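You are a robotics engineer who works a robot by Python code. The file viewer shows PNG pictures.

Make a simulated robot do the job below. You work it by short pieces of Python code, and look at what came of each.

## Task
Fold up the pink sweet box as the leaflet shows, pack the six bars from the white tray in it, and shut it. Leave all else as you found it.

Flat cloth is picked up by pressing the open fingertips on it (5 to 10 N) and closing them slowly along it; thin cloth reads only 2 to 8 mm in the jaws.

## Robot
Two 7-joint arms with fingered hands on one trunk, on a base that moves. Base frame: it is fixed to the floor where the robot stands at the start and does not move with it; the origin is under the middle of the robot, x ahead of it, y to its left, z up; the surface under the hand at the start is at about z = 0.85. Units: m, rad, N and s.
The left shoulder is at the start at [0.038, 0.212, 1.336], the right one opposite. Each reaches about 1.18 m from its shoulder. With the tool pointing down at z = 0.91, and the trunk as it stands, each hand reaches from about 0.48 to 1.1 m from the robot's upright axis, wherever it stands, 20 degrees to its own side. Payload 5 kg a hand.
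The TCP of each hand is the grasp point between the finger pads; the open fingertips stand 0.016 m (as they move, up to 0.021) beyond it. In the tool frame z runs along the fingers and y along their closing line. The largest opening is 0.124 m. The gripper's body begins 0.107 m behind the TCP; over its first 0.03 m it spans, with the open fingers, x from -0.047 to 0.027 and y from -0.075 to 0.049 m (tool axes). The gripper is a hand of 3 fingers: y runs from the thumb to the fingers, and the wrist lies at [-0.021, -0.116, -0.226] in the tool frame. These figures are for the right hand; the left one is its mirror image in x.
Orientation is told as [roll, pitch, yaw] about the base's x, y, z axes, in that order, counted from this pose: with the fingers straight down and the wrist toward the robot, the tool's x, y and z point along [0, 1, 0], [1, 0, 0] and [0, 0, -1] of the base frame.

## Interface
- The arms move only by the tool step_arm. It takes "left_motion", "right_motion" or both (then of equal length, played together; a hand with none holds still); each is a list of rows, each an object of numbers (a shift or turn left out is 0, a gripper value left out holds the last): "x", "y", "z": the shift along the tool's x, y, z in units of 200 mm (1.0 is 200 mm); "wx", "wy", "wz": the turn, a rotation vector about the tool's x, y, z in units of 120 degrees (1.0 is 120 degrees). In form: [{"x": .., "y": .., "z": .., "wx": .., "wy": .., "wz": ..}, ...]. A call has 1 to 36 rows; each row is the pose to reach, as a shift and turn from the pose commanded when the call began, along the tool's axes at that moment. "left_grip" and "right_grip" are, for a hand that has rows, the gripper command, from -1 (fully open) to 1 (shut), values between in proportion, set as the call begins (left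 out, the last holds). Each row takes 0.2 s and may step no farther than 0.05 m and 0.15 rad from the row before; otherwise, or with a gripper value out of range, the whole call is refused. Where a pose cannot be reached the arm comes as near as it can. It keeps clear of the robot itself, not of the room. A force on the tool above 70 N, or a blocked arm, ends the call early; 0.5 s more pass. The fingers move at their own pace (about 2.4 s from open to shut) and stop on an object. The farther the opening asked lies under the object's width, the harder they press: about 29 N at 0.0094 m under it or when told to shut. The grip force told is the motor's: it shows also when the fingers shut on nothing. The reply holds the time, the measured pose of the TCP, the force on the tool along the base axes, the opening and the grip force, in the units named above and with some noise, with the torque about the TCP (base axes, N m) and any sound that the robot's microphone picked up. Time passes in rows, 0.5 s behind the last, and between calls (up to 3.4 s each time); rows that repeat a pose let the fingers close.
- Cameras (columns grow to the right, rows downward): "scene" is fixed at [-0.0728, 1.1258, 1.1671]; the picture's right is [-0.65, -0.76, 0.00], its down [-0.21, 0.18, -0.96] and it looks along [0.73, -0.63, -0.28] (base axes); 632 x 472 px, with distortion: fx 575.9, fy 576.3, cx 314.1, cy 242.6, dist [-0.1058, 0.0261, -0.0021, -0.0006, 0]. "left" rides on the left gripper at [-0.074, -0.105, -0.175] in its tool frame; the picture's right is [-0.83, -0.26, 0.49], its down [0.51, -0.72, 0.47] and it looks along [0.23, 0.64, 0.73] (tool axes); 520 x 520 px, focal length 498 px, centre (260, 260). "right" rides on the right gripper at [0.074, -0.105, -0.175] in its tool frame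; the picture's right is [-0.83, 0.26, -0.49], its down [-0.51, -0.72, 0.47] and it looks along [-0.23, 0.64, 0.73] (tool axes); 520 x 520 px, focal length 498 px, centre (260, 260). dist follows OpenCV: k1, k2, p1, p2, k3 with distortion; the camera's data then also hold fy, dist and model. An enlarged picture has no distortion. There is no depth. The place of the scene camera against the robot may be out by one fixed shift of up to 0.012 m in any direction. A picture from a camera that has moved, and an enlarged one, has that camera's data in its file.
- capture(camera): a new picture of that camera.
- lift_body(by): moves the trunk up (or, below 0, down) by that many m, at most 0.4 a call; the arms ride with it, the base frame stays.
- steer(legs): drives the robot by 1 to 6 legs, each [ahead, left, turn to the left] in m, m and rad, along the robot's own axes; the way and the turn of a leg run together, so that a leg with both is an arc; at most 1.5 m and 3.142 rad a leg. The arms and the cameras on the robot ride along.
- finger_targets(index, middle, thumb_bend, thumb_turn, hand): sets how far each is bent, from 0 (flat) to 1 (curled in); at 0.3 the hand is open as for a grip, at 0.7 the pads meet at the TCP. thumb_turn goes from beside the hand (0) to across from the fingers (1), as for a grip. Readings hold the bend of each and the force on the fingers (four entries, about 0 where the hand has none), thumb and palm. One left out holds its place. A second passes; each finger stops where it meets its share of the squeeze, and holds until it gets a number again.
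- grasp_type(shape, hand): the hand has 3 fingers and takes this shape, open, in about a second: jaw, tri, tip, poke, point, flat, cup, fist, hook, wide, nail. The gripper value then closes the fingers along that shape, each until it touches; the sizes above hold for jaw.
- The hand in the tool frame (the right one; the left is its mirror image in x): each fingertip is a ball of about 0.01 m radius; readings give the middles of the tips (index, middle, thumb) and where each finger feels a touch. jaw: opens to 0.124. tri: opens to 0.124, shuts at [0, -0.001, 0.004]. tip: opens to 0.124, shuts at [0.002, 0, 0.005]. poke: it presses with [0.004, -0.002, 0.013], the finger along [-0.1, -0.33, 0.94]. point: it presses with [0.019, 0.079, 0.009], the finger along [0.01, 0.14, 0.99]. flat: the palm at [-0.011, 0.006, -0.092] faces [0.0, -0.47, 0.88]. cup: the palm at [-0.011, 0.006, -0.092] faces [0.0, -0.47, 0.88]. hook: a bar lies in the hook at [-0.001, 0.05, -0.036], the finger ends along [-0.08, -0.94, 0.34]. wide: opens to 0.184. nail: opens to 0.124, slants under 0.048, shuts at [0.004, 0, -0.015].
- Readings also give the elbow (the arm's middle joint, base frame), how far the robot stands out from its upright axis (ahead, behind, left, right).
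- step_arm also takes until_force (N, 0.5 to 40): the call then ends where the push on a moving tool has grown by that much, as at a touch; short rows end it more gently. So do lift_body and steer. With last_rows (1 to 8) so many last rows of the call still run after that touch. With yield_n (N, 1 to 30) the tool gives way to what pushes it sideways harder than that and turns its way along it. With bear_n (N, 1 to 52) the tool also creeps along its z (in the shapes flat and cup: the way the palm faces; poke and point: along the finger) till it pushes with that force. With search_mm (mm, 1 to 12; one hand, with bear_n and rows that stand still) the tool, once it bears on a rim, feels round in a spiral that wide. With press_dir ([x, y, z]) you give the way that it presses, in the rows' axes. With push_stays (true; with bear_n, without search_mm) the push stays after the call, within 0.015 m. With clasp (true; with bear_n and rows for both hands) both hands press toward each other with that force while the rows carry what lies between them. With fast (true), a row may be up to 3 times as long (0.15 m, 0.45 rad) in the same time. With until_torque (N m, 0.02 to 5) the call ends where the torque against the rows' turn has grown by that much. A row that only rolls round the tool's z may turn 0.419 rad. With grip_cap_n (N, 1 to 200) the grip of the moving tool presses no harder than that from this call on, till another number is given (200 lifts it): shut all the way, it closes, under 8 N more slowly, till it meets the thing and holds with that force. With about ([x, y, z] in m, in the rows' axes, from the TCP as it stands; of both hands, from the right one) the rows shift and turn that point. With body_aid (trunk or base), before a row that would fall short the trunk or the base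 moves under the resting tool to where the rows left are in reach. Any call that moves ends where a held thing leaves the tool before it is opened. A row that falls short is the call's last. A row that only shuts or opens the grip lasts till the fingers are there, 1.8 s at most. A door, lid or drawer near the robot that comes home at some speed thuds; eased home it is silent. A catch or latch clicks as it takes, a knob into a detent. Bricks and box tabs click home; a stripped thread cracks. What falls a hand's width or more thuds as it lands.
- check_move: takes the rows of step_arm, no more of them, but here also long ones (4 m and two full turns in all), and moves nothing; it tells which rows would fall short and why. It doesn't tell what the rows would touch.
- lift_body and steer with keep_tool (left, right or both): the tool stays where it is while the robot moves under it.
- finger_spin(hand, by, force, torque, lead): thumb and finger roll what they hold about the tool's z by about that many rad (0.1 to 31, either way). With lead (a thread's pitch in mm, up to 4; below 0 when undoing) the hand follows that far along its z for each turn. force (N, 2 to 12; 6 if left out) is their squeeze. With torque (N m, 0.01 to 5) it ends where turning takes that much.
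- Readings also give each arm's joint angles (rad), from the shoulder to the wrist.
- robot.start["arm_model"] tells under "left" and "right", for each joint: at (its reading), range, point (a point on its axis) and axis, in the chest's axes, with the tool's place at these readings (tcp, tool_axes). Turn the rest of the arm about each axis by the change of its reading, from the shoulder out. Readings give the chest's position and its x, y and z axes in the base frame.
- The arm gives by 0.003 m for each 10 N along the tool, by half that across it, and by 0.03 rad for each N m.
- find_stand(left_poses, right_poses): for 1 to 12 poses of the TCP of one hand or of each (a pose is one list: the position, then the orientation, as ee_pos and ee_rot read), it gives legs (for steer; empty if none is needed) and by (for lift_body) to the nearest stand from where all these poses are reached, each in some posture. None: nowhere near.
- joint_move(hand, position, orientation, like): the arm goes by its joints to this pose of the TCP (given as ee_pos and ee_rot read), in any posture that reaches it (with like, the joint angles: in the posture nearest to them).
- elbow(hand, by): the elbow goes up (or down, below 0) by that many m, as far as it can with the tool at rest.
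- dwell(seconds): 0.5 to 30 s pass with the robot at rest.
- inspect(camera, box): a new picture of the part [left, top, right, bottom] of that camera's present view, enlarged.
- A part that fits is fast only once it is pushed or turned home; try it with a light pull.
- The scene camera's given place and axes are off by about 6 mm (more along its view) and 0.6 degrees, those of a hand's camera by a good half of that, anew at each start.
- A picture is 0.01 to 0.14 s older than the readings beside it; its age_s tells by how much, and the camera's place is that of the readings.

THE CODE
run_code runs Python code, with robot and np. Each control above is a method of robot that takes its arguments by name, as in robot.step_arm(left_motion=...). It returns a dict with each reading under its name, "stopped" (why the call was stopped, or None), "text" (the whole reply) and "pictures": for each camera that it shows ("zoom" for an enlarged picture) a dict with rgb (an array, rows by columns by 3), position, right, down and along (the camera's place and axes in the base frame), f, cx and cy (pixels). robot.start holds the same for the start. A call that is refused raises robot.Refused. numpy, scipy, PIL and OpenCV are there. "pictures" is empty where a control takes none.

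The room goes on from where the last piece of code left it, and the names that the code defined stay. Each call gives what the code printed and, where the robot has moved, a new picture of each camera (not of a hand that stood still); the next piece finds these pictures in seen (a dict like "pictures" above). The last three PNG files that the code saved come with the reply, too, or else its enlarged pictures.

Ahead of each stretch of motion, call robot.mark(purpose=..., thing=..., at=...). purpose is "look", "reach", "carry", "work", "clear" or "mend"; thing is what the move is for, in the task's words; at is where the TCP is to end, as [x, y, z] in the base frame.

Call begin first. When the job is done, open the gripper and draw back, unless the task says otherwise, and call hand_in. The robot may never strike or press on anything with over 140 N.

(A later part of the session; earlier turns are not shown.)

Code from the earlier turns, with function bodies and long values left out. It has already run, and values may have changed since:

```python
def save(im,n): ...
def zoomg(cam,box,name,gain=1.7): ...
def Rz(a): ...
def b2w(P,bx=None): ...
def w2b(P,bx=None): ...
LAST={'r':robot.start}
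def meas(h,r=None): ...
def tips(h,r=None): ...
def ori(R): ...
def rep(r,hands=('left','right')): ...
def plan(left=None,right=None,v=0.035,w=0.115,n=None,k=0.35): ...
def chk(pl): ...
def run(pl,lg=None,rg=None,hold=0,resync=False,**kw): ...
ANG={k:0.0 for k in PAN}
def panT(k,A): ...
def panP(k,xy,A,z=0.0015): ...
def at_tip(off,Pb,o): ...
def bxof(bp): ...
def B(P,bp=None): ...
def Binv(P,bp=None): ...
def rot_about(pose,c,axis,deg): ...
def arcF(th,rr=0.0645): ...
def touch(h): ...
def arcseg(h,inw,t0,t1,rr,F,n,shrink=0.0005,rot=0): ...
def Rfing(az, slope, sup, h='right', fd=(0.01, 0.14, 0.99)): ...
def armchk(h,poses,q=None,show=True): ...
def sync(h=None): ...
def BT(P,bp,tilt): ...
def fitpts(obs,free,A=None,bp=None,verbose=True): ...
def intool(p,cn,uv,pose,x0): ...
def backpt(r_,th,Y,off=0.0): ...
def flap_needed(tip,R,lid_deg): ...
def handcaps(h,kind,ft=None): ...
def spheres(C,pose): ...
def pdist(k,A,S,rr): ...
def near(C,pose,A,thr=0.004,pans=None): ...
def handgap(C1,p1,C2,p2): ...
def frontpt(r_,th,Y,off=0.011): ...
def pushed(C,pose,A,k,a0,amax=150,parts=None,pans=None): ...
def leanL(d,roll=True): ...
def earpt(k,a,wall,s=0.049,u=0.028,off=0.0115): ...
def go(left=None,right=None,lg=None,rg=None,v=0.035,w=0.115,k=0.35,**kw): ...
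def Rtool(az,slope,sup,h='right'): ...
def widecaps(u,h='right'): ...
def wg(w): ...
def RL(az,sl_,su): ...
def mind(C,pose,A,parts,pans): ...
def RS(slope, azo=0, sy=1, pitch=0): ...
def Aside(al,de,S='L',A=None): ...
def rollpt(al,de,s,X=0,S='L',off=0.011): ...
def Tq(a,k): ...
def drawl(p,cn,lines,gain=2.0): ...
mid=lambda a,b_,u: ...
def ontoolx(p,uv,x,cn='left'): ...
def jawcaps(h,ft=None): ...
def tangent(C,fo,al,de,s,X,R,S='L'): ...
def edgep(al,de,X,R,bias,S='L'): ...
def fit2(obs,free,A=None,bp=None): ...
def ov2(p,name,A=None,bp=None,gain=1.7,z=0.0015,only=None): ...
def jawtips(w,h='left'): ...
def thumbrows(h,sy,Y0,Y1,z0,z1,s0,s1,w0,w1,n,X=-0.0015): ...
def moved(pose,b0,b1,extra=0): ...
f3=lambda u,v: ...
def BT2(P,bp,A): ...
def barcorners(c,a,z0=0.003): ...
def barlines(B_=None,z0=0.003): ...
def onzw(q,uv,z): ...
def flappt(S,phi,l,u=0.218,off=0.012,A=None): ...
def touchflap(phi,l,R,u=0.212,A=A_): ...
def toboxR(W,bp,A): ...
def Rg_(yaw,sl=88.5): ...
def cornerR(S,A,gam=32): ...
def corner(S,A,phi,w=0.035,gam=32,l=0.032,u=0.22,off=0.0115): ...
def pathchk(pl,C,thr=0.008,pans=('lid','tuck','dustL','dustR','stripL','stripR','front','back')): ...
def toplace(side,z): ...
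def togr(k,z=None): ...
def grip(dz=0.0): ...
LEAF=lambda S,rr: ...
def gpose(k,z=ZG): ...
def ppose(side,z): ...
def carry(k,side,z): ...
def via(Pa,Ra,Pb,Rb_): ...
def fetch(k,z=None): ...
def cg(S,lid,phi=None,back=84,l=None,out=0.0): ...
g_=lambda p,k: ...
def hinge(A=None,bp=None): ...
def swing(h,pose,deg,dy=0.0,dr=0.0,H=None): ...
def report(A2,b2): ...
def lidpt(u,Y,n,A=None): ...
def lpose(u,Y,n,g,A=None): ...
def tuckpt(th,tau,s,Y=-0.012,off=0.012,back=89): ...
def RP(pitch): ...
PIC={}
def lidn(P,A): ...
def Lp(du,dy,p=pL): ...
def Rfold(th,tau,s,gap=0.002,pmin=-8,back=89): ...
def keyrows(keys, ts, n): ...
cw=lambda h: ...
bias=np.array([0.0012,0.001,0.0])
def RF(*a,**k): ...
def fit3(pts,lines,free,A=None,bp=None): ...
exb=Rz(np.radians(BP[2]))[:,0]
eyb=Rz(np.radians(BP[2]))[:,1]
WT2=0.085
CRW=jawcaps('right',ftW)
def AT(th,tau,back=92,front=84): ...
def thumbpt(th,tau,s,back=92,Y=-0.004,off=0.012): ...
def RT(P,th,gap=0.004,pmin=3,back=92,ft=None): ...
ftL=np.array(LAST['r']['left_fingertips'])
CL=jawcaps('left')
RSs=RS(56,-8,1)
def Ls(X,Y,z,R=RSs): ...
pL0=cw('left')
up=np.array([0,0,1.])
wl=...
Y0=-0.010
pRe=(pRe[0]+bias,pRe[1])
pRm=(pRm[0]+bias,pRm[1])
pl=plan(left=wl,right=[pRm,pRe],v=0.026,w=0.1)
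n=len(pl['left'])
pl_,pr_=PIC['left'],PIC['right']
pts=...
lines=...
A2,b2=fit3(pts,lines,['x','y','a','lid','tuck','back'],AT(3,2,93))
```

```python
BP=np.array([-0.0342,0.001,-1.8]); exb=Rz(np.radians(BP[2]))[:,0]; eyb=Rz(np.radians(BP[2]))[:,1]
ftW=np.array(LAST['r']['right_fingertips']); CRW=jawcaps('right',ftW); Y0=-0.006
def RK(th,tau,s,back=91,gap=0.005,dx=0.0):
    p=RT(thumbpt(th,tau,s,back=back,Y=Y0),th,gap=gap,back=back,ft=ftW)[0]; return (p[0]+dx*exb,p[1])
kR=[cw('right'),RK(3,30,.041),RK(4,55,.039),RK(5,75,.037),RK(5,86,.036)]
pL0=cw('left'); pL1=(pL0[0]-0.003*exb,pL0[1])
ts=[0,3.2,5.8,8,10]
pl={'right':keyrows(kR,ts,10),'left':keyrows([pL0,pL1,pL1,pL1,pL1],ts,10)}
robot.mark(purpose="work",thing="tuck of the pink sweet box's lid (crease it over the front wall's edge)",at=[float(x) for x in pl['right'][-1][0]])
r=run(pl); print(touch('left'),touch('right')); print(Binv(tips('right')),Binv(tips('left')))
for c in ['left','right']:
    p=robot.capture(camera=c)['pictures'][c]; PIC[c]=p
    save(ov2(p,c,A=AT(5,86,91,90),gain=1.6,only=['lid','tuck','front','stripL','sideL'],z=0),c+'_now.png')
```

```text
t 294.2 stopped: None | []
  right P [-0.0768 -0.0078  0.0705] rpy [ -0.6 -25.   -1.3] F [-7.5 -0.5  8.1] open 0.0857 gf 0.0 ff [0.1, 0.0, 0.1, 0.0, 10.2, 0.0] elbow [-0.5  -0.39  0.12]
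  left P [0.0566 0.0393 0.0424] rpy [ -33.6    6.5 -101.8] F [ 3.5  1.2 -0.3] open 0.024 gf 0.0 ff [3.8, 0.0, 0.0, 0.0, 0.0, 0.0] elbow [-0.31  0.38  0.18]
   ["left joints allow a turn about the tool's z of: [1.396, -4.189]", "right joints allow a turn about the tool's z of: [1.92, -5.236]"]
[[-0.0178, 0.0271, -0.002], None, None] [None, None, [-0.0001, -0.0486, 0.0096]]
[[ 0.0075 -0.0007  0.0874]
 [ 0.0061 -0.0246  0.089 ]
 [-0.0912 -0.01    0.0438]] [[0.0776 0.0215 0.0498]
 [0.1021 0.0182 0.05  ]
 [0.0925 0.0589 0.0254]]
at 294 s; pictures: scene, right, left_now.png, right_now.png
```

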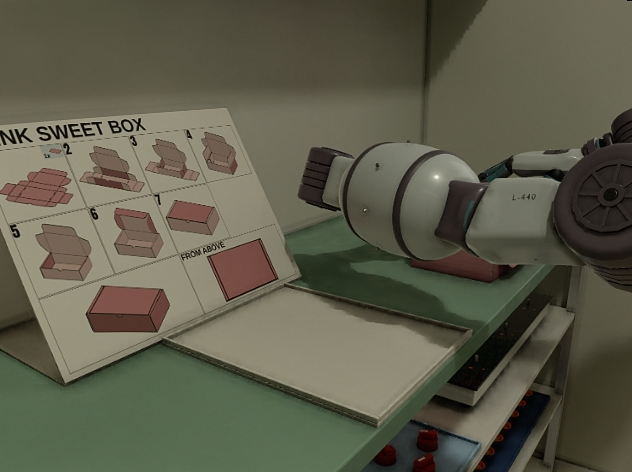

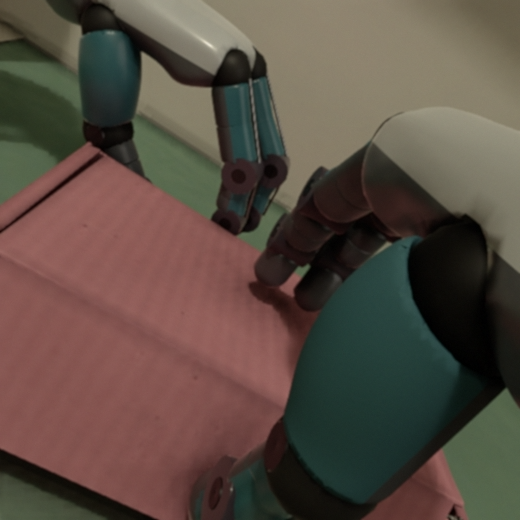

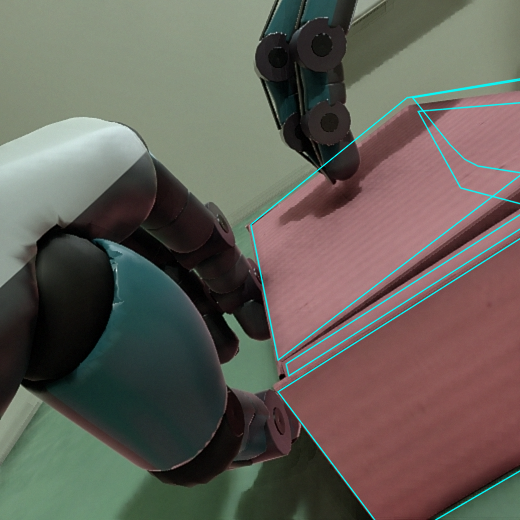

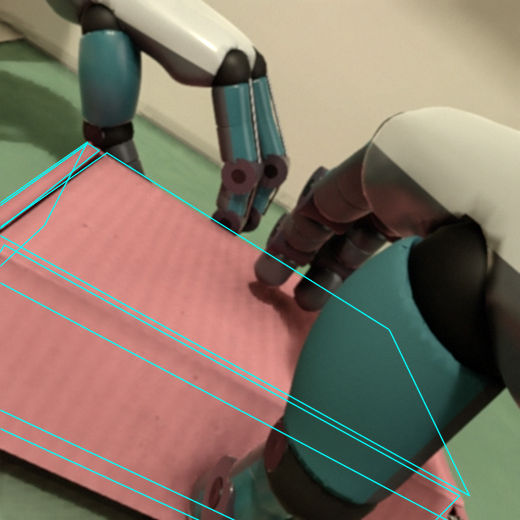

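```python
pl_,pr_=PIC['left'],PIC['right']
pts=[(pl_,'left','lid',(0.1325,-0.1128),0,(247,228)),(pl_,'left','sideL',(0.0707,0.179),0,(276,385)),(pr_,'right','sideL',(0.0707,0.179),0,(87,143)),(pl_,'left','lid',(0.267,-0.105),0,(407,99))]
lines=[(pr_,'right','lid',(0.267,0.1),(0.267,-0.1),0,[(20,259),(150,332),(260,398)]),
(pr_,'right','tuck',(0.324,0.1),(0.324,-0.1),0,[(3,450),(155,519)]),
(pr_,'right','lid',(0.1325,0.105),(0.267,0.105),0,[(100,158),(3,230)]),
(pl_,'left','lid',(0.1325,0.105),(0.267,0.105),0,[(380,292),(515,190)]),
(pl_,'left','sideL',(0.0707,0.116),(0.0707,0.179),0,[(320,447),(372,517)])]
A2,b2=fit3(pts,lines,['x','y','a','lid','tuck','back'],AT(3,65,91))
print('theta',180-A2['back']-A2['lid'],'hinge',hinge(A2,b2))
R_,t_=panT('tuck',A2); print('thumb on tuck',(Binv(tips('right'),b2)[2]-t_)@R_, LAST['r']['right_fingertips'])
pz=zoomg('right',[300,330,520,520],'z1.png',2.0); pz2=zoomg('right',[0,120,260,520],'z2.png',2.0); ps=zoomg('scene',[400,190,580,325],'z3.png',2.2)
```

```text
fit {'x': -33.6, 'y': 0.7, 'a': -1.5, 'lid': 86.4, 'tuck': 65.3, 'back': 90.6} res mm [ 0.7 -3.3  0.5  1.7 -0.3 -0.8  0.6  3.8 -0.1  0.6  2.6 -0.2  0.2 -0.3  1.   1.3  0.1  0.  -0.2]
theta 2.997320861837153 hinge [ 0.0347 -0.0011  0.065 ]
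thumb on tuck [ 0.304  -0.0092 -0.0082] [[0.0092, 0.0523, 0.0058], [-0.0147, 0.0516, 0.0037], [0.0004, -0.0556, 0.0036]]
at 294 s; pictures: z1.png, z2.png, z3.png
```

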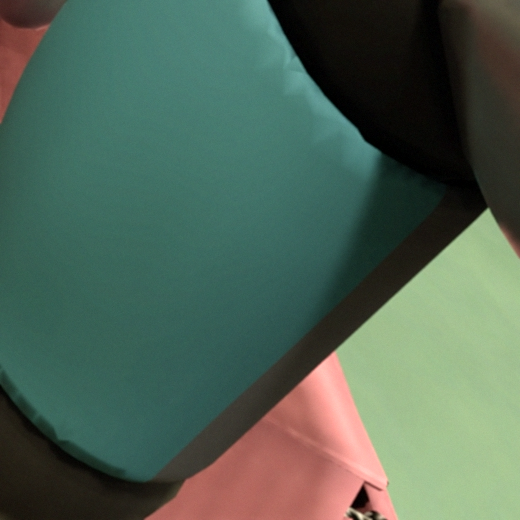

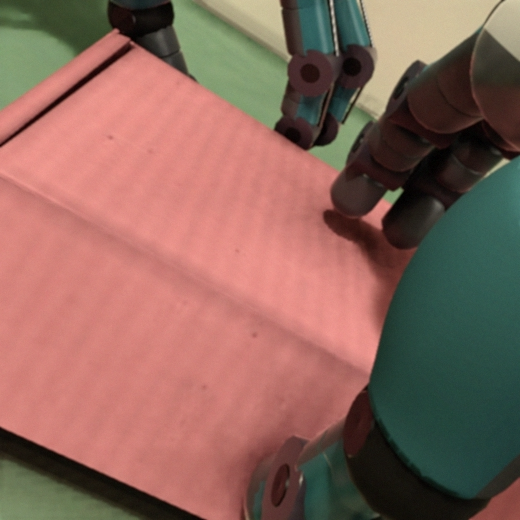

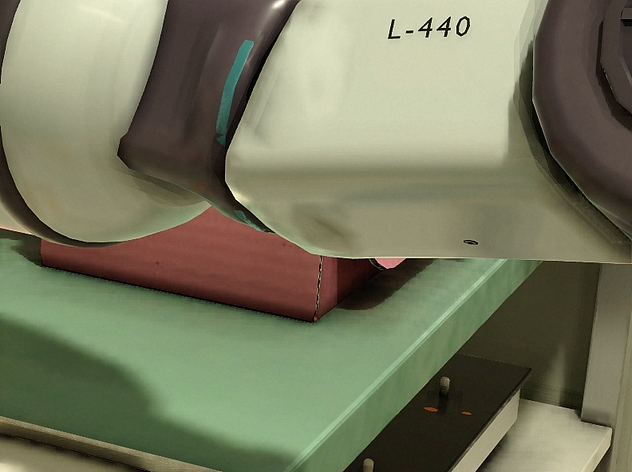

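```python
kR=[cw('right'),RK(9,83,.036,dx=0.002),RK(14,89,.036,dx=0.003),RK(21,95,.035,dx=0.003),RK(28,102,.034,dx=0.003),RK(30,108,.034,dx=0.004)]
for k in kR: print(np.round(Binv(w2b(b2w(k[0])+k[1]@ftW[2])),4),ori(k[1]))
ts=[0,2.2,4,6.5,9,10.5]
pl={'right':keyrows(kR,ts,11)}
robot.mark(purpose="work",thing="tuck of the pink sweet box's lid (lift it over the front wall and fold it in)",at=[float(x) for x in pl['right'][-1][0]])
r=run(pl); rep(r,('left',)); print(touch('left'),touch('right')); print(Binv(tips('right')),Binv(tips('left')))
for c in ['left','right']:
    p=robot.capture(camera=c)['pictures'][c]; PIC[c]=p
    save(ov2(p,c,A=AT(30,108,91,85),gain=1.6,only=['lid','tuck','front','stripL','sideL'],z=0),c+'_now.png')
```

```text
[-0.0836 -0.006   0.043 ] [ -0.8 -26.   -1.6]
[-0.0844 -0.006   0.0547] [ -0.7 -21.5  -1.7]
[-0.0805 -0.006   0.0659] [ -0.5 -17.5  -1.7]
[-0.0759 -0.006   0.0829] [ -0.3 -10.5  -1.8]
[-0.0688 -0.006   0.0988] [-0.1 -3.5 -1.8]
[-0.0634 -0.006   0.1015] [-0.1 -3.  -1.8]
t 296.9 stopped: None | []
  right P [-0.0481 -0.0066  0.1065] rpy [-0.1 -2.9 -1.7] F [-0.1  0.1  0.7] open 0.0848 gf 0.0 ff [0.1, 0.0, 0.1, 0.1, 0.2, 0.1] elbow [-0.42 -0.35  0.15]
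   ["right joints allow a turn about the tool's z of: [0.524, -4.189]"]
t 296.9 stopped: None | []
  left P [0.0569 0.0417 0.0411] rpy [ -33.4    6.4 -101.9] F [-0.4  0.1  1. ] open 0.0249 gf 0.1 ff [0.5, 0.0, 0.1, 0.0, 0.0, 0.0] elbow [-0.31  0.38  0.18]
[[-0.0182, 0.0324, -0.0055], None, None] [None, None, [0.0003, -0.052, 0.0144]]
[[ 0.0388  0.0013  0.1034]
 [ 0.0381 -0.0226  0.1055]
 [-0.0672 -0.0083  0.1001]] [[0.0797 0.0226 0.0505]
 [0.1022 0.0205 0.0487]
 [0.0928 0.0614 0.0241]]
at 297 s; pictures: scene, right, left_now.png, right_now.png
```

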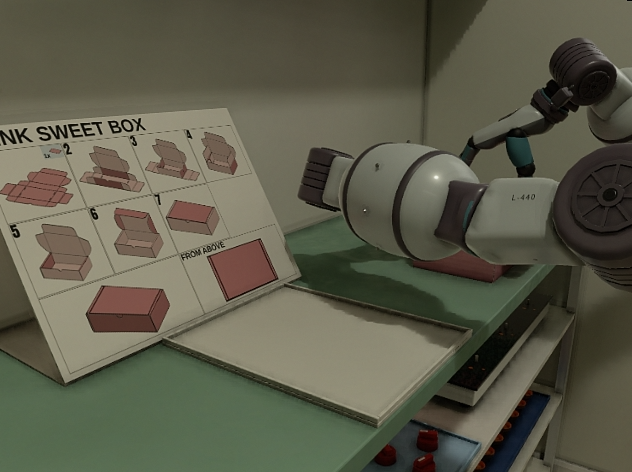

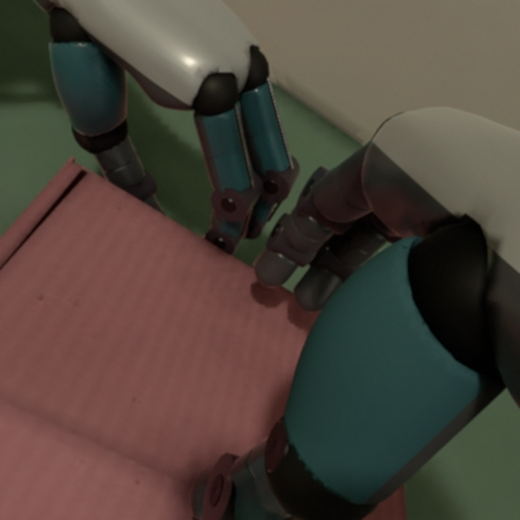

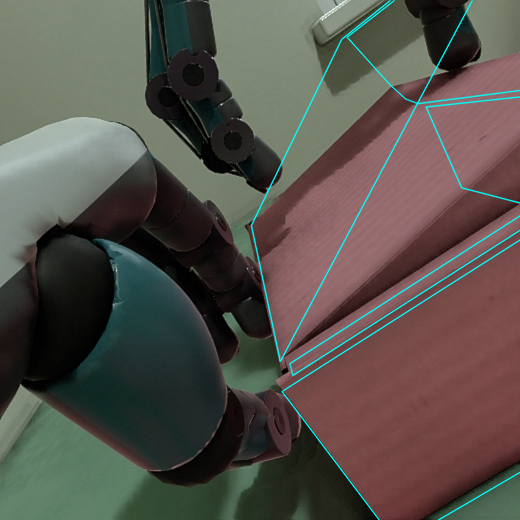

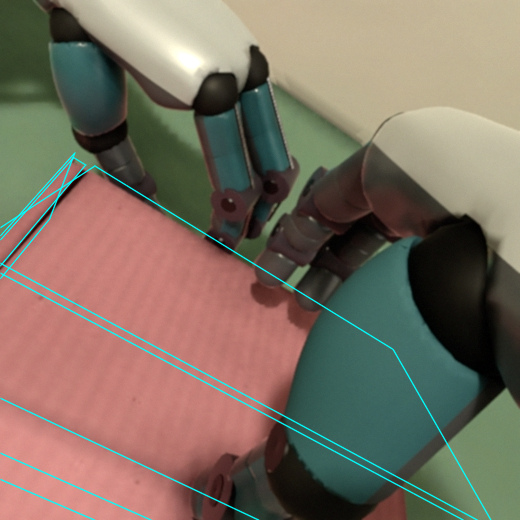

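```python
pl_,pr_=PIC['left'],PIC['right']
pts=[(pl_,'left','lid',(0.1325,-0.1128),0,(246,227)),(pl_,'left','sideL',(0.0707,0.179),0,(277,385)),(pr_,'right','sideL',(0.0707,0.179),0,(72,160)),(pl_,'left','lid',(0.267,-0.105),0,(392,88))]
lines=[(pr_,'right','lid',(0.267,0.1),(0.267,-0.1),0,[(5,402),(100,447),(180,484)]),
(pr_,'right','lid',(0.1325,0.105),(0.267,0.105),0,[(86,172),(3,268)]),
(pl_,'left','lid',(0.1325,0.105),(0.267,0.105),0,[(380,272),(510,151)]),
(pl_,'left','sideL',(0.0707,0.116),(0.0707,0.179),0,[(320,443),(378,517)])]
A2,b2=fit3(pts,lines,['x','y','a','lid','back'],AT(9,30,91))
print('theta',180-A2['back']-A2['lid'],'hinge',hinge(A2,b2))
pz=zoomg('left',[340,20,520,200],None); 
im=ov2(pz,'left',dict(A2,tuck=30),b2,gain=2.2,only=['lid','tuck'],z=0); save(im,'z1.png')
ps=zoomg('scene',[440,120,620,290],'z3.png',2.2)
```

```text
fit {'x': -30.5, 'y': -0.6, 'a': 0.2, 'lid': 75.5, 'back': 94.9} res mm [ 0.9 -1.1  1.7  1.9  0.  -4.3 -0.1  0.1 -0.5  0.9  1.7  0.4  1.9 -0.5 -0.7 -0.5  0. ]
theta 9.572043814355439 hinge [ 0.0331 -0.0003  0.0648]
at 297 s; pictures: z1.png, z3.png
```

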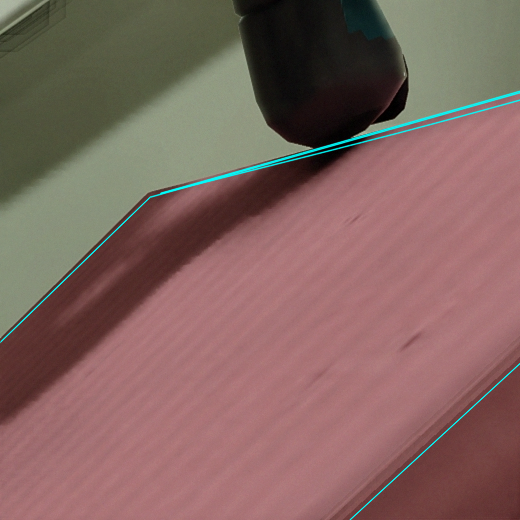

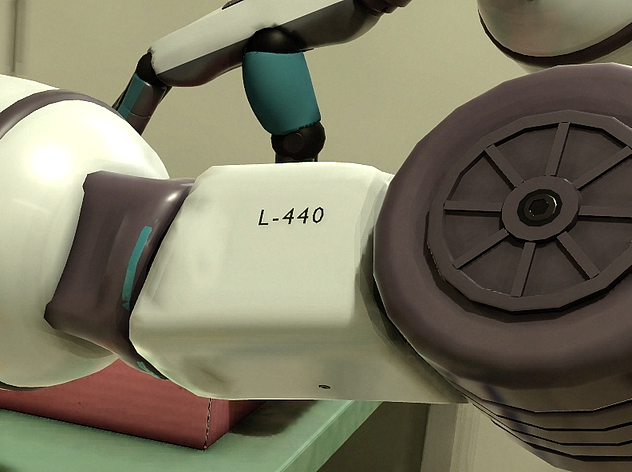

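```python
BP=np.array([-0.033,0.0,-0.6]); exb=Rz(np.radians(BP[2]))[:,0]; eyb=Rz(np.radians(BP[2]))[:,1]
BK=92.5; ANG.update(back=BK,lid=180-BK-9.6,tuck=30,front=84)
ftW=np.array(LAST['r']['right_fingertips']); CRW=jawcaps('right',ftW); print(ftW)
Y0=0.0
def TP(X,z,pt,Y=None): return at_tip(ftW[2],B([X,Y0 if Y is None else Y,z]),RP(pt))
wr=[TP(-0.098,0.107,6,-0.005),TP(-0.131,0.099,11),TP(-0.141,0.078,17)]
pl=plan(right=wr,v=0.022); print(len(pl['right']))
for p in pl['right']:
    pp=(w2b(p[0]),p[1]); print(np.round(Binv(w2b(p[0]+p[1]@ftW[2])),4),near(CRW,pp,AT(11,22,BK),0.006))
armchk('right',[TP(-0.141,0.078,17),TP(-0.13,0.056,25)])
robot.mark(purpose="mend",thing="tuck of the pink sweet box's lid (thumb to its tip edge)",at=[float(x) for x in pl['right'][-1][0]])
r=run(pl); print(touch('left'),touch('right')); print(Binv(tips('right')))
for c in ['left','right']:
    p=robot.capture(camera=c)['pictures'][c]; PIC[c]=p
    save(ov2(p,c,A=AT(9.6,30,BK),gain=1.6,only=['lid','tuck','front','stripL','sideL'],z=0),c+'_now.png')
```

```text
[[ 0.0092  0.0523  0.0058]
 [-0.0147  0.0516  0.0037]
 [-0.0002 -0.0538  0.0037]]
4
[-0.0853 -0.0045  0.1065] []
[-0.1094 -0.0038  0.1051] []
[-0.1318  0.      0.0984] []
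[-0.141 -0.     0.078] []
right [-0.124  0.001  0.097] err 0.000 0.000 marg 0.22 [ 0.69  0.61 -0.83  2.3  -0.05 -1.51  0.99] elbow [-0.5  -0.38  0.12] wrist [-0.3  -0.02  0.28]
right [-0.116  0.001  0.082] err 0.000 0.000 marg 0.24 [ 0.54  0.56 -0.77  2.28 -0.26 -1.35  0.96] elbow [-0.55 -0.37  0.09] wrist [-0.32 -0.02  0.24]
t 298.3 stopped: None | []
  right P [-0.123  -0.0017  0.0961] rpy [ -0.2 -17.1  -0.5] F [ 0.5 -0.8  1.6] open 0.0829 gf 0.1 ff [0.2, 1.5, 0.1, 0.1, 0.0, 0.0] elbow [-0.49 -0.39  0.13]
   ["right joints allow a turn about the tool's z of: [1.745, -5.061]"]
None [None, [-0.0137, 0.0516, 0.0156], None]
[[-0.0383  0.0066  0.106 ]
 [-0.0376 -0.0179  0.1081]
 [-0.141  -0.0026  0.0771]]
at 298 s; pictures: scene, right, left_now.png, right_now.png
```

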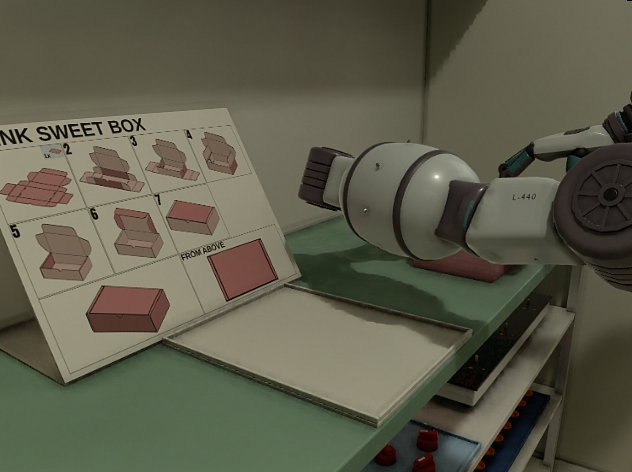

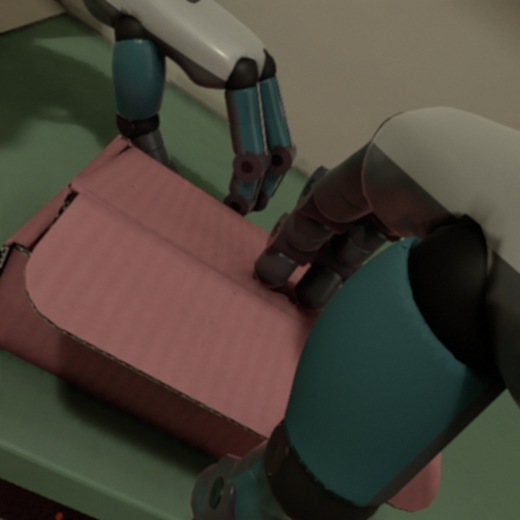

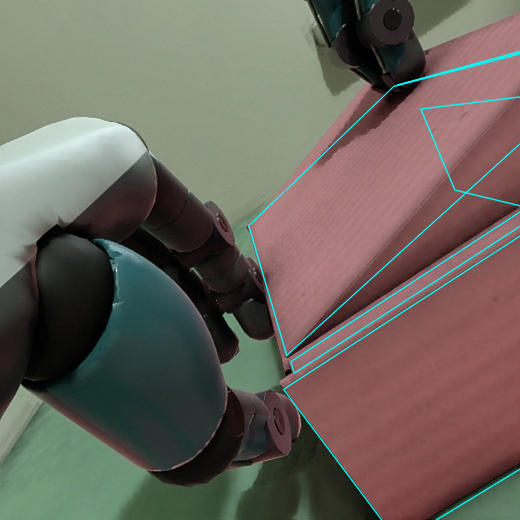

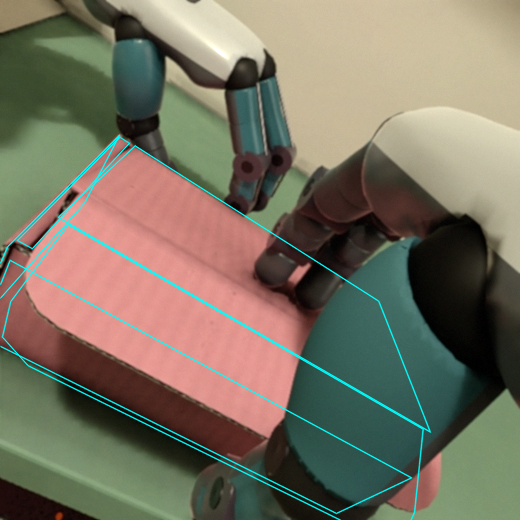

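```python
pz=zoomg('right',[0,120,300,420],'z1.png',1.8); pz2=zoomg('right',[340,400,460,520],'z2.png',1.8)
pl_,pr_=PIC['left'],PIC['right']
pts=[(pl_,'left','lid',(0.1325,-0.1128),0,(246,227)),(pl_,'left','sideL',(0.0707,0.179),0,(277,385)),(pr_,'right','sideL',(0.0707,0.179),0,(119,137)),(pr_,'right','lid',(0.267,0.105),0,(71,184))]
lines=[(pr_,'right','lid',(0.267,0.1),(0.267,-0.1),0,[(100,198),(200,258),(250,287)]),
(pr_,'right','tuck',(0.324,0.1),(0.324,-0.1),0,[(60,327),(160,380),(265,436)]),
(pr_,'right','tuck',(0.267,0.1),(0.308,0.1),0,[(70,203),(36,247)]),
(pr_,'right','base',(-0.0705,0.1),(-0.0705,-0.1),0,[(3,348),(50,372)]),
(pl_,'left','lid',(0.1325,0.105),(0.267,0.105),0,[(380,246),(490,106)]),
(pl_,'left','sideL',(0.0707,0.116),(0.0707,0.179),0,[(320,443),(378,517)])]
A2,b2=fit3(pts,lines,['x','y','a','lid','tuck','back'],AT(15,30,BK))
print('theta',180-A2['back']-A2['lid'],'hinge',hinge(A2,b2),'tip',B(panP('tuck',(0.324,0),A2,z=0)[0],b2))
save(ov2(pr_,'right',A2,b2,gain=1.7,only=['lid','tuck','front','stripL'],z=0),'z3.png')
```

```text
fit {'x': -34.0, 'y': 1.2, 'a': -1.5, 'lid': 75.5, 'tuck': 36.0, 'back': 88.6} res mm [-0.2 -1.6  1.1  1.5  0.1 -1.8  1.1 -1.2  0.3 -0.1 -0.7  0.2 -0.  -0.1  0.6  0.3 -0.2 -0.2  0.2 -2.8 -0.1  0.4]
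theta 15.828240582170949 hinge [ 0.0365 -0.0006  0.065 ] tip [-0.1469  0.004   0.0834]
at 298 s; pictures: z1.png, z2.png, z3.png
```

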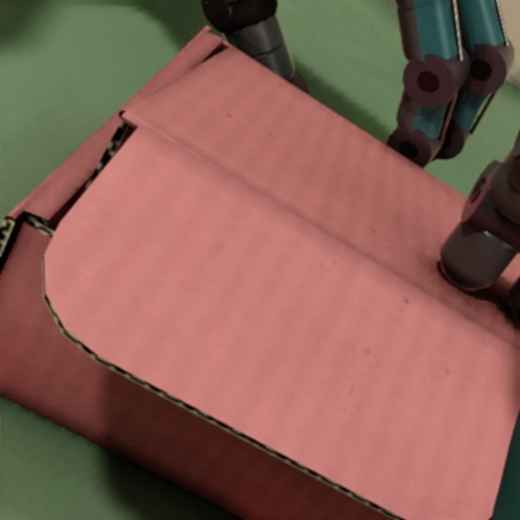

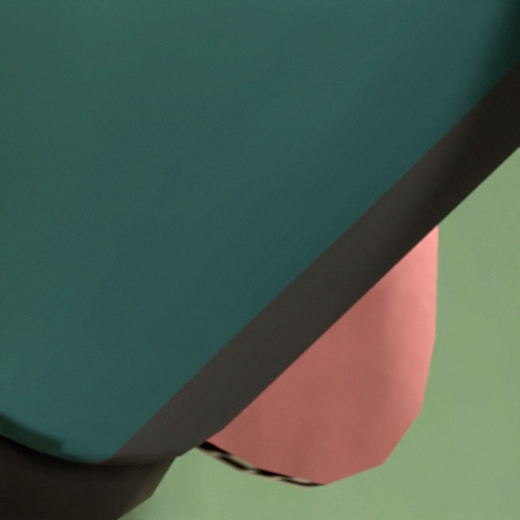

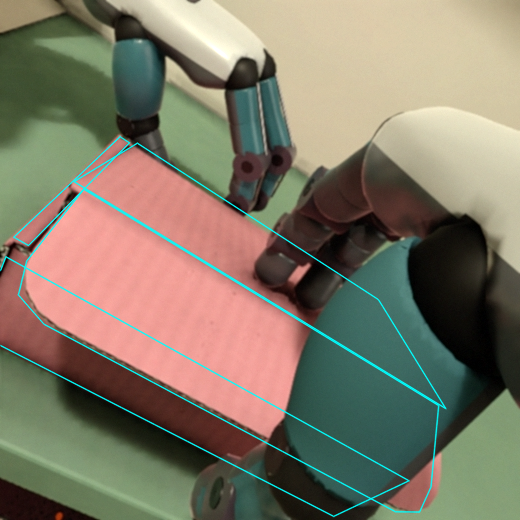

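```python
BP=np.array([-0.0338,0.001,-1.4]); exb=Rz(np.radians(BP[2]))[:,0]; eyb=Rz(np.radians(BP[2]))[:,1]; BK=90
ANG.update(back=BK,lid=180-BK-15.8,tuck=36)
print('fingers on lid now',np.round(lidn(tips('right'),ANG),4).tolist())
def fitpitch(fP,th,n0):
    A=AT(th,0,BK)
    for pt in np.arange(-10,45,0.1):
        p=at_tip(ftW[2],fP(pt),RP(pt)); F=w2b(b2w(p[0])+ftW[:2]@p[1].T)
        if -lidn(F,A)[:,2].max()>=n0: break
    return p,pt,lidn(F,A)[0]
def HK(th,tau,d=0.006,n0=0.0125,dx=0.0):
    T=panP('tuck',(0.324,Y0),AT(th,tau,BK),z=0.0)[0]
    def fP(pt):
        s_=np.radians(pt+10); return B(T-d*np.array([-np.sin(s_),0,np.cos(s_)])-0.0105*np.array([np.cos(s_),0,np.sin(s_)])+[dx,0,0])
    return fitpitch(fP,th,n0)
def FK(th,tau,s,n0=0.0115,dx=0.0): return fitpitch(lambda pt:thumbpt(th,tau,s,back=BK,Y=Y0,off=0.0115)+dx*exb,th,n0)
pLs=(w2b(meas('left')[0]),meas('left')[1]); CL=jawcaps('left')
def show(nm,x,A):
    p,pt,f=x; print(nm,'T',np.round(Binv(w2b(b2w(p[0])+p[1]@ftW[2])),4),'pitch %.1f'%pt,'fing',np.round(f,3),near(CRW,p,A,0.005),'tip',np.round(panP('tuck',(0.324,0),A)[0],4),handgap(CRW,p,CL,pLs))
for th,tau in[(17,36),(21,50),(26,66),(30,80),(33,92)]: show((th,tau),HK(th,tau),AT(th,tau,BK))
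for th,tau,s in[(33,96,.052),(32,102,.045),(31,107,.038),(25,106,.037),(19,102,.037),(17,100,.037)]: show((th,tau,s),FK(th,tau,s),AT(th,tau,BK))
```

```text
fingers on lid now [[0.2462, 0.0051, -0.0089], [0.2458, -0.0194, -0.0112], [0.337, -0.0056, 0.0468]]
(17, 36) T [-0.1206  0.      0.077 ] pitch 17.3 fing [ 0.228  0.009 -0.013] ['index-lid 3', 'middle-lid 4', 'thumb-tuck -2'] tip [-0.1135  0.      0.0858] (0.074, 'index-index')
(21, 50) T [-0.1131 -0.      0.0764] pitch 20.5 fing [ 0.226  0.009 -0.013] ['index-lid 3', 'middle-lid 4', 'thumb-tuck -2'] tip [-0.1064  0.      0.0856] (0.069, 'index-index')
(26, 66) T [-0.1022 -0.      0.0778] pitch 22.1 fing [ 0.22   0.009 -0.013] ['index-lid 3', 'middle-lid 4', 'thumb-tuck -2'] tip [-0.0956  0.      0.0873] (0.061, 'index-index')
(30, 80) T [-0.091   0.      0.0789] pitch 21.7 fing [ 0.211  0.009 -0.013] ['index-lid 3', 'middle-lid 4', 'thumb-tuck -2'] tip [-0.0841  0.      0.0886] (0.05, 'index-index')
(33, 92) T [-0.0806 -0.      0.0798] pitch 19.7 fing [ 0.2    0.009 -0.013] ['index-lid 3', 'middle-lid 4', 'thumb-tuck -1'] tip [-0.0732  0.      0.0894] (0.038, 'index-index')
(33, 96, 0.052) T [-0.0777  0.      0.0971] pitch 6.6 fing [ 0.19   0.009 -0.012] ['index-lid 2', 'middle-lid 3', 'thumb-tuck -0'] tip [-0.0697  0.      0.0875] (0.029, 'index-index')
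(32, 102, 0.045) T [-0.0713 -0.      0.0979] pitch 3.2 fing [ 0.181  0.009 -0.012] ['index-lid 2', 'middle-lid 3', 'thumb-tuck -1'] tip [-0.0646  0.      0.0827] (0.021, 'index-index')
(31, 107, 0.038) T [-0.0666  0.      0.1002] pitch -0.0 fing [ 0.175  0.009 -0.012] ['index-lid 2', 'middle-lid 4', 'thumb-tuck -1'] tip [-0.0601  0.      0.079 ] (0.015, 'index-index')
(25, 106, 0.037) T [-0.07    0.      0.0871] pitch 5.4 fing [ 0.175  0.009 -0.012] ['index-lid 2', 'middle-lid 4', 'thumb-tuck -0'] tip [-0.0618  0.      0.0655] (0.018, 'index-index')
(19, 102, 0.037) T [-0.0741 -0.      0.0735] pitch 11.3 fing [ 0.178  0.009 -0.012] ['index-lid 2', 'middle-lid 4', 'thumb-front -2', 'thumb-tuck -0'] tip [-0.0651  0.      0.0522] (0.024, 'index-index')
(17, 100, 0.037) T [-0.0755 -0.      0.069 ] pitch 13.2 fing [ 0.179  0.009 -0.012] ['index-lid 2', 'middle-lid 4', 'thumb-front -6', 'thumb-tuck -1'] tip [-0.0666  0.      0.0477] (0.027, 'index-index')
at 298 s; pictures: none, as the robot has not moved
```

```python
Y0=-0.006
kR=[cw('right'),HK(17,36)[0],HK(21,50,dx=0.001)[0],HK(26,66,dx=0.002)[0],HK(30,80,dx=0.0025)[0],HK(33,92,dx=0.0025)[0]]
pl={'right':keyrows(kR,[0,2,3.3,5,6.8,9],9)}
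robot.mark(purpose="work",thing="tuck of the pink sweet box's lid (fold it by its tip edge)",at=[float(x) for x in pl['right'][-1][0]])
r=run(pl); rep(r,('left',)); print(touch('left'),touch('right')); print(Binv(tips('right')),r['right_fingertips'])
for c in ['left','right']:
    p=robot.capture(camera=c)['pictures'][c]; PIC[c]=p
    save(ov2(p,c,A=AT(33,92,BK),gain=1.6,only=['lid','tuck','front','stripL','sideL'],z=0),c+'_now.png')
```

```text
t 300.6 stopped: None | []
  right P [-0.0629 -0.0056  0.1018] rpy [ -0.2 -19.3  -1.3] F [-6.3  0.7  6.9] open 0.088 gf 2.5 ff [1.9, 2.6, 0.0, 0.0, 7.4, 0.1] elbow [-0.47 -0.38  0.14]
   ["right joints allow a turn about the tool's z of: [1.745, -4.887]"]
t 300.6 stopped: None | []
  left P [0.0573 0.0413 0.0419] rpy [ -33.6    6.4 -101.8] F [3.9 0.5 0.2] open 0.0251 gf 0.0 ff [3.9, 0.0, 0.0, 0.0, 0.0, 0.0] elbow [-0.31  0.38  0.18]
[[-0.0173, 0.0277, -0.0021], None, None] [[0.009, 0.0472, 0.0087], [-0.0165, 0.0473, 0.0089], [0.0036, -0.0456, -0.0553]]
[[ 0.024   0.0023  0.115 ]
 [ 0.0231 -0.0228  0.1145]
 [-0.0798 -0.0074  0.0798]] [[0.0095, 0.0543, 0.0051], [-0.0156, 0.0533, 0.0051], [-0.0001, -0.0553, 0.004]]
at 301 s; pictures: scene, right, left_now.png, right_now.png
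```

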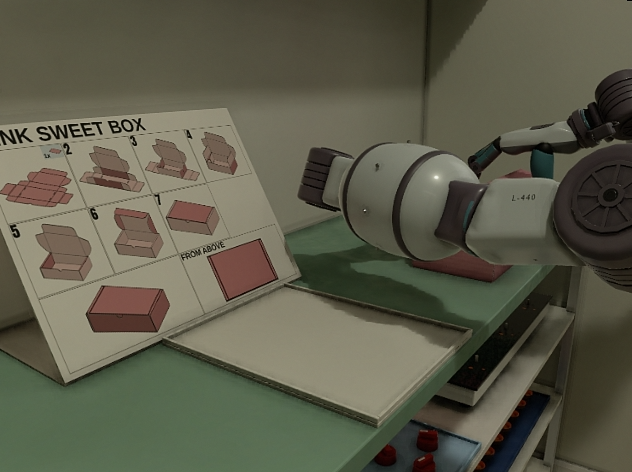

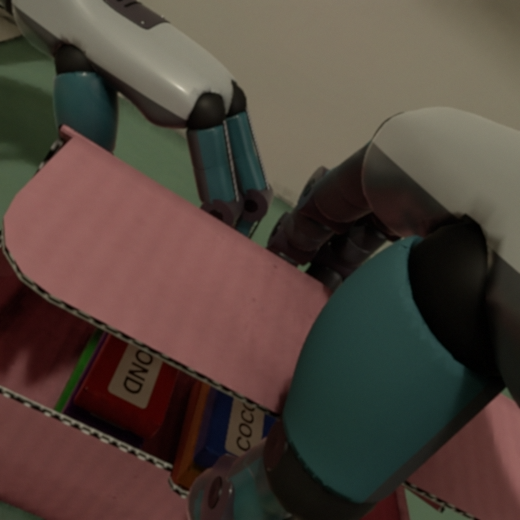

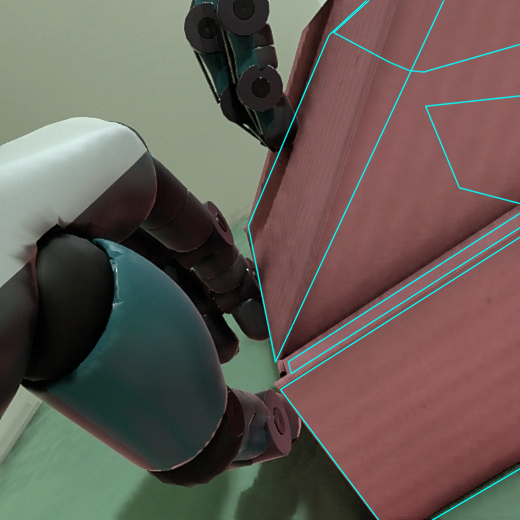

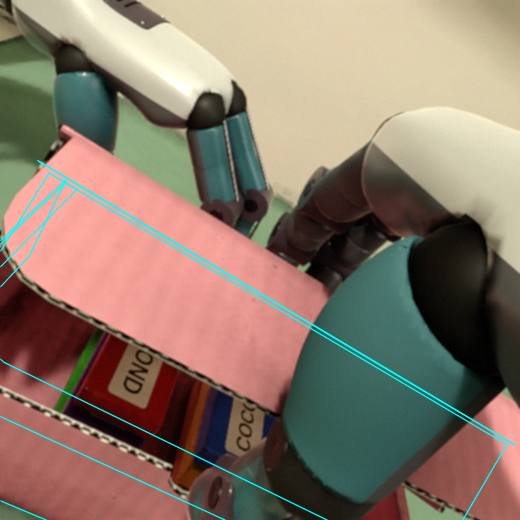

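```python
pl_,pr_=PIC['left'],PIC['right']
pz=zoomg('right',[0,100,320,420],'z1.png',1.8); pz2=zoomg('right',[380,380,520,520],'z2.png',1.8)
pts=[(pl_,'left','sideL',(0.0707,0.179),0,(276,386)),(pr_,'right','lid',(0.267,0.105),0,(63,125))]
lines=[(pr_,'right','lid',(0.267,0.1),(0.267,-0.1),0,[(110,152),(200,208),(320,281),(510,397)]),
(pr_,'right','tuck',(0.324,0.1),(0.324,-0.1),0,[(45,293),(160,353),(275,411),(430,492)]),
(pr_,'right','front',(-0.1325,0.1),(-0.1325,-0.1),0.0015,[(3,392),(80,427),(165,466)]),
(pl_,'left','lid',(0.1325,0.105),(0.267,0.105),0,[(305,240),(372,3)]),
(pl_,'left','lid',(0.1325,-0.105),(0.267,-0.105),0,[(262,170),(302,35)]),
(pl_,'left','lid',(0.1325,0.105),(0.1325,-0.105),0,[(253,255),(268,340)]),
(pl_,'left','sideL',(0.0707,0.116),(0.0707,0.179),0,[(320,443),(376,517)])]
A2,b2=fit3(pts,lines,['x','y','a','lid','tuck','back','front'],AT(38,70,BK))
print('theta',180-A2['back']-A2['lid'],'hinge',hinge(A2,b2),'tip',Binv(B(panP('tuck',(0.324,0),A2,z=0)[0],b2)))
P,R=meas('right'); print('touch',[np.round(Binv(w2b(P+R@np.array(t))),4) for t in touch('right')])
save(ov2(pr_,'right',A2,b2,gain=1.7,only=['lid','tuck','front','stripL'],z=0),'z3.png')
```

```text
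fit {'x': -32.6, 'y': -0.5, 'a': -1.0, 'lid': 51.1, 'tuck': 52.4, 'back': 89.8, 'front': 89.9} res mm [ 0.6  0.5  1.7 -0.1  0.4  0.5  0.1 -0.3  0.4  0.3 -0.4 -0.5  0.3 -0.  -0.3 -2.1 -4.6 -0.2 -0.4  1.1  0.1  0.1  0.1]
theta 39.12094340739947 hinge [ 0.0366 -0.0018  0.065 ] tip [-0.0897 -0.0021  0.1382]
touch [array([0.0184, 0.0018, 0.1092]), array([ 0.0187, -0.0237,  0.1089]), array([-0.0903, -0.004 ,  0.139 ])]
at 301 s; pictures: z1.png, z2.png, z3.png
```

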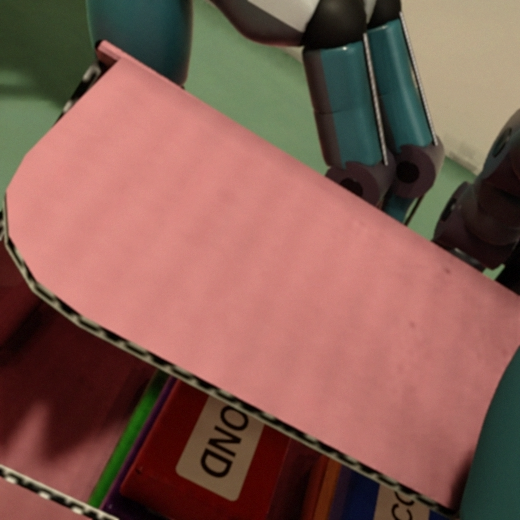

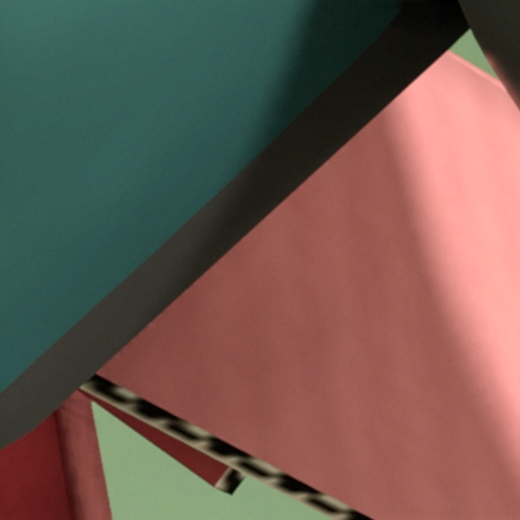

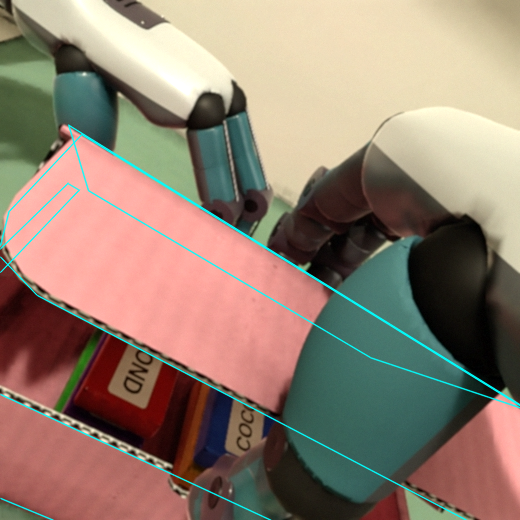

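```python
BP=np.array([-0.033,0.0,-1.1]); exb=Rz(np.radians(BP[2]))[:,0]; eyb=Rz(np.radians(BP[2]))[:,1]
ANG.update(back=BK,lid=180-BK-39,tuck=52,front=88)
def XK(X,z,th,n0=0.0125): return fitpitch(lambda pt:B([X,Y0,z]),th,n0)
ks=[XK(-0.100,0.092,37.5),XK(-0.116,0.118,37.5),XK(-0.117,0.142,37.5),XK(-0.113,0.151,37.5)]
for k in ks: show('',k,AT(37.5,37,BK))
pl=plan(right=[k[0] for k in ks],v=0.018,w=0.09); print(len(pl['right']))
for p in pl['right']:
    pp=(w2b(p[0]),p[1]); print(np.round(Binv(w2b(p[0]+p[1]@ftW[2])),4),near(CRW,pp,AT(37.5,38,BK),0.008))
```

```text
T [-0.1   -0.006  0.092] pitch 27.8 fing [ 0.237  0.003 -0.013] ['index-lid 3', 'middle-lid 3'] tip [-0.0947  0.      0.1474] (0.07, 'index-index')
 T [-0.116 -0.006  0.118] pitch 16.5 fing [ 0.247  0.003 -0.013] ['index-lid 3', 'middle-lid 4'] tip [-0.0947  0.      0.1474] (0.08, 'index-index')
 T [-0.117 -0.006  0.142] pitch 2.2 fing [ 0.244  0.003 -0.013] ['index-lid 3', 'middle-lid 4'] tip [-0.0947  0.      0.1474] (0.077, 'index-index')
 T [-0.113 -0.006  0.151] pitch -4.1 fing [ 0.24   0.003 -0.013] ['index-lid 3', 'middle-lid 4'] tip [-0.0947  0.      0.1474] (0.072, 'index-index')
8
[-0.0904 -0.0054  0.0858] ['index-lid -1', 'middle-lid -0', 'thumb-tuck 3']
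[-0.0997 -0.006   0.0917] ['index-lid 3', 'middle-lid 3']
[-0.1099 -0.006   0.1053] ['index-lid 3', 'middle-lid 3']
[-0.116  -0.006   0.1181] ['index-lid 3', 'middle-lid 4']
[-0.1173 -0.006   0.1288] ['index-lid 4', 'middle-lid 5']
[-0.1173 -0.006   0.138 ] ['index-lid 3', 'middle-lid 4']
[-0.1161 -0.006   0.1455] ['index-lid 3', 'middle-lid 4']
[-0.113 -0.006  0.151] ['index-lid 3', 'middle-lid 4', 'thumb-tuck 6']
at 301 s; pictures: none, as the robot has not moved
```

```python
ks=[XK(-0.093,0.100,37.5),XK(-0.106,0.123,37.5),XK(-0.113,0.150,37.5)]
for k in ks: show('',k,AT(37.5,37,BK))
pl=plan(right=[k[0] for k in ks],v=0.018,w=0.085); print(len(pl['right']))
for p in pl['right']:
    pp=(w2b(p[0]),p[1]); print(np.round(Binv(w2b(p[0]+p[1]@ftW[2])),4),near(CRW,pp,AT(37.5,38,BK),0.008))
robot.mark(purpose="mend",thing="tuck of the pink sweet box's lid (thumb's ball to its tip edge)",at=[float(x) for x in pl['right'][-1][0]])
r=run(pl); rep(r,('left',)); print(touch('left'),touch('right')); print(Binv(tips('right')),r['right_fingertips'])
for c in ['left','right']:
    p=robot.capture(camera=c)['pictures'][c]; PIC[c]=p
    save(ov2(p,c,A=AT(37.5,37,BK),gain=1.6,only=['lid','tuck','front','stripL','sideL'],z=0),c+'_now.png')
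ps=zoomg('scene',[450,110,590,215],'z3.png',2.0)
```

```text
T [-0.093 -0.006  0.1  ] pitch 16.8 fing [ 0.219  0.003 -0.013] ['index-lid 3', 'middle-lid 4', 'thumb-tuck 3'] tip [-0.0947  0.      0.1474] (0.053, 'index-index')
 T [-0.106 -0.006  0.123] pitch 8.3 fing [ 0.231  0.003 -0.013] ['index-lid 3', 'middle-lid 4'] tip [-0.0947  0.      0.1474] (0.065, 'index-index')
 T [-0.113 -0.006  0.15 ] pitch -3.6 fing [ 0.239  0.003 -0.013] ['index-lid 3', 'middle-lid 4'] tip [-0.0947  0.      0.1474] (0.072, 'index-index')
6
[-0.0879 -0.0056  0.0925] ['index-lid 1', 'middle-lid 2', 'thumb-tuck -3']
[-0.0968 -0.006   0.106 ] ['index-lid 3', 'middle-lid 4', 'thumb-tuck 4']
[-0.1046 -0.006   0.1196] ['index-lid 3', 'middle-lid 4', 'thumb-tuck 6']
[-0.1092 -0.006   0.132 ] ['index-lid 3', 'middle-lid 4', 'thumb-tuck 5']
[-0.1121 -0.006   0.1425] ['index-lid 3', 'middle-lid 4', 'thumb-tuck 5']
[-0.113 -0.006  0.15 ] ['index-lid 3', 'middle-lid 4', 'thumb-tuck 6']
t 301.9 stopped: stopped in row 4 (right hand): the held thing left the tool; the commanded pose is now the measured one | []
  right P [-0.083  -0.008   0.1284] rpy [ -0.1 -12.7  -0.8] F [-0.1 -0.9  0.8] open 0.0855 gf 0.0 ff [0.0, 0.0, 0.0, 0.1, 0.1, 0.0] elbow [-0.45 -0.38  0.15]
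   ["right joints allow a turn about the tool's z of: [1.571, -4.538]", 'stopped in row 4 (right hand): the held thing left the tool; the commanded pose is now the measured one']
t 301.9 stopped: stopped in row 4 (right hand): the held thing left the tool; the commanded pose is now the measured one | []
  left P [0.0575 0.0382 0.0432] rpy [ -33.5    6.3 -102. ] F [ 1.2 -0.4  1.5] open 0.0243 gf 0.0 ff [0.0, 0.0, 0.1, 0.0, 0.1, 0.0] elbow [-0.31  0.38  0.18]
None None
[[ 0.0024 -0.0007  0.1357]
 [ 0.0022 -0.0237  0.1356]
 [-0.1006 -0.0089  0.1122]] [[0.008, 0.0526, 0.0044], [-0.015, 0.0523, 0.0044], [0.0002, -0.0531, 0.0046]]
at 302 s; pictures: scene, right, left_now.png, right_now.png, z3.png
```

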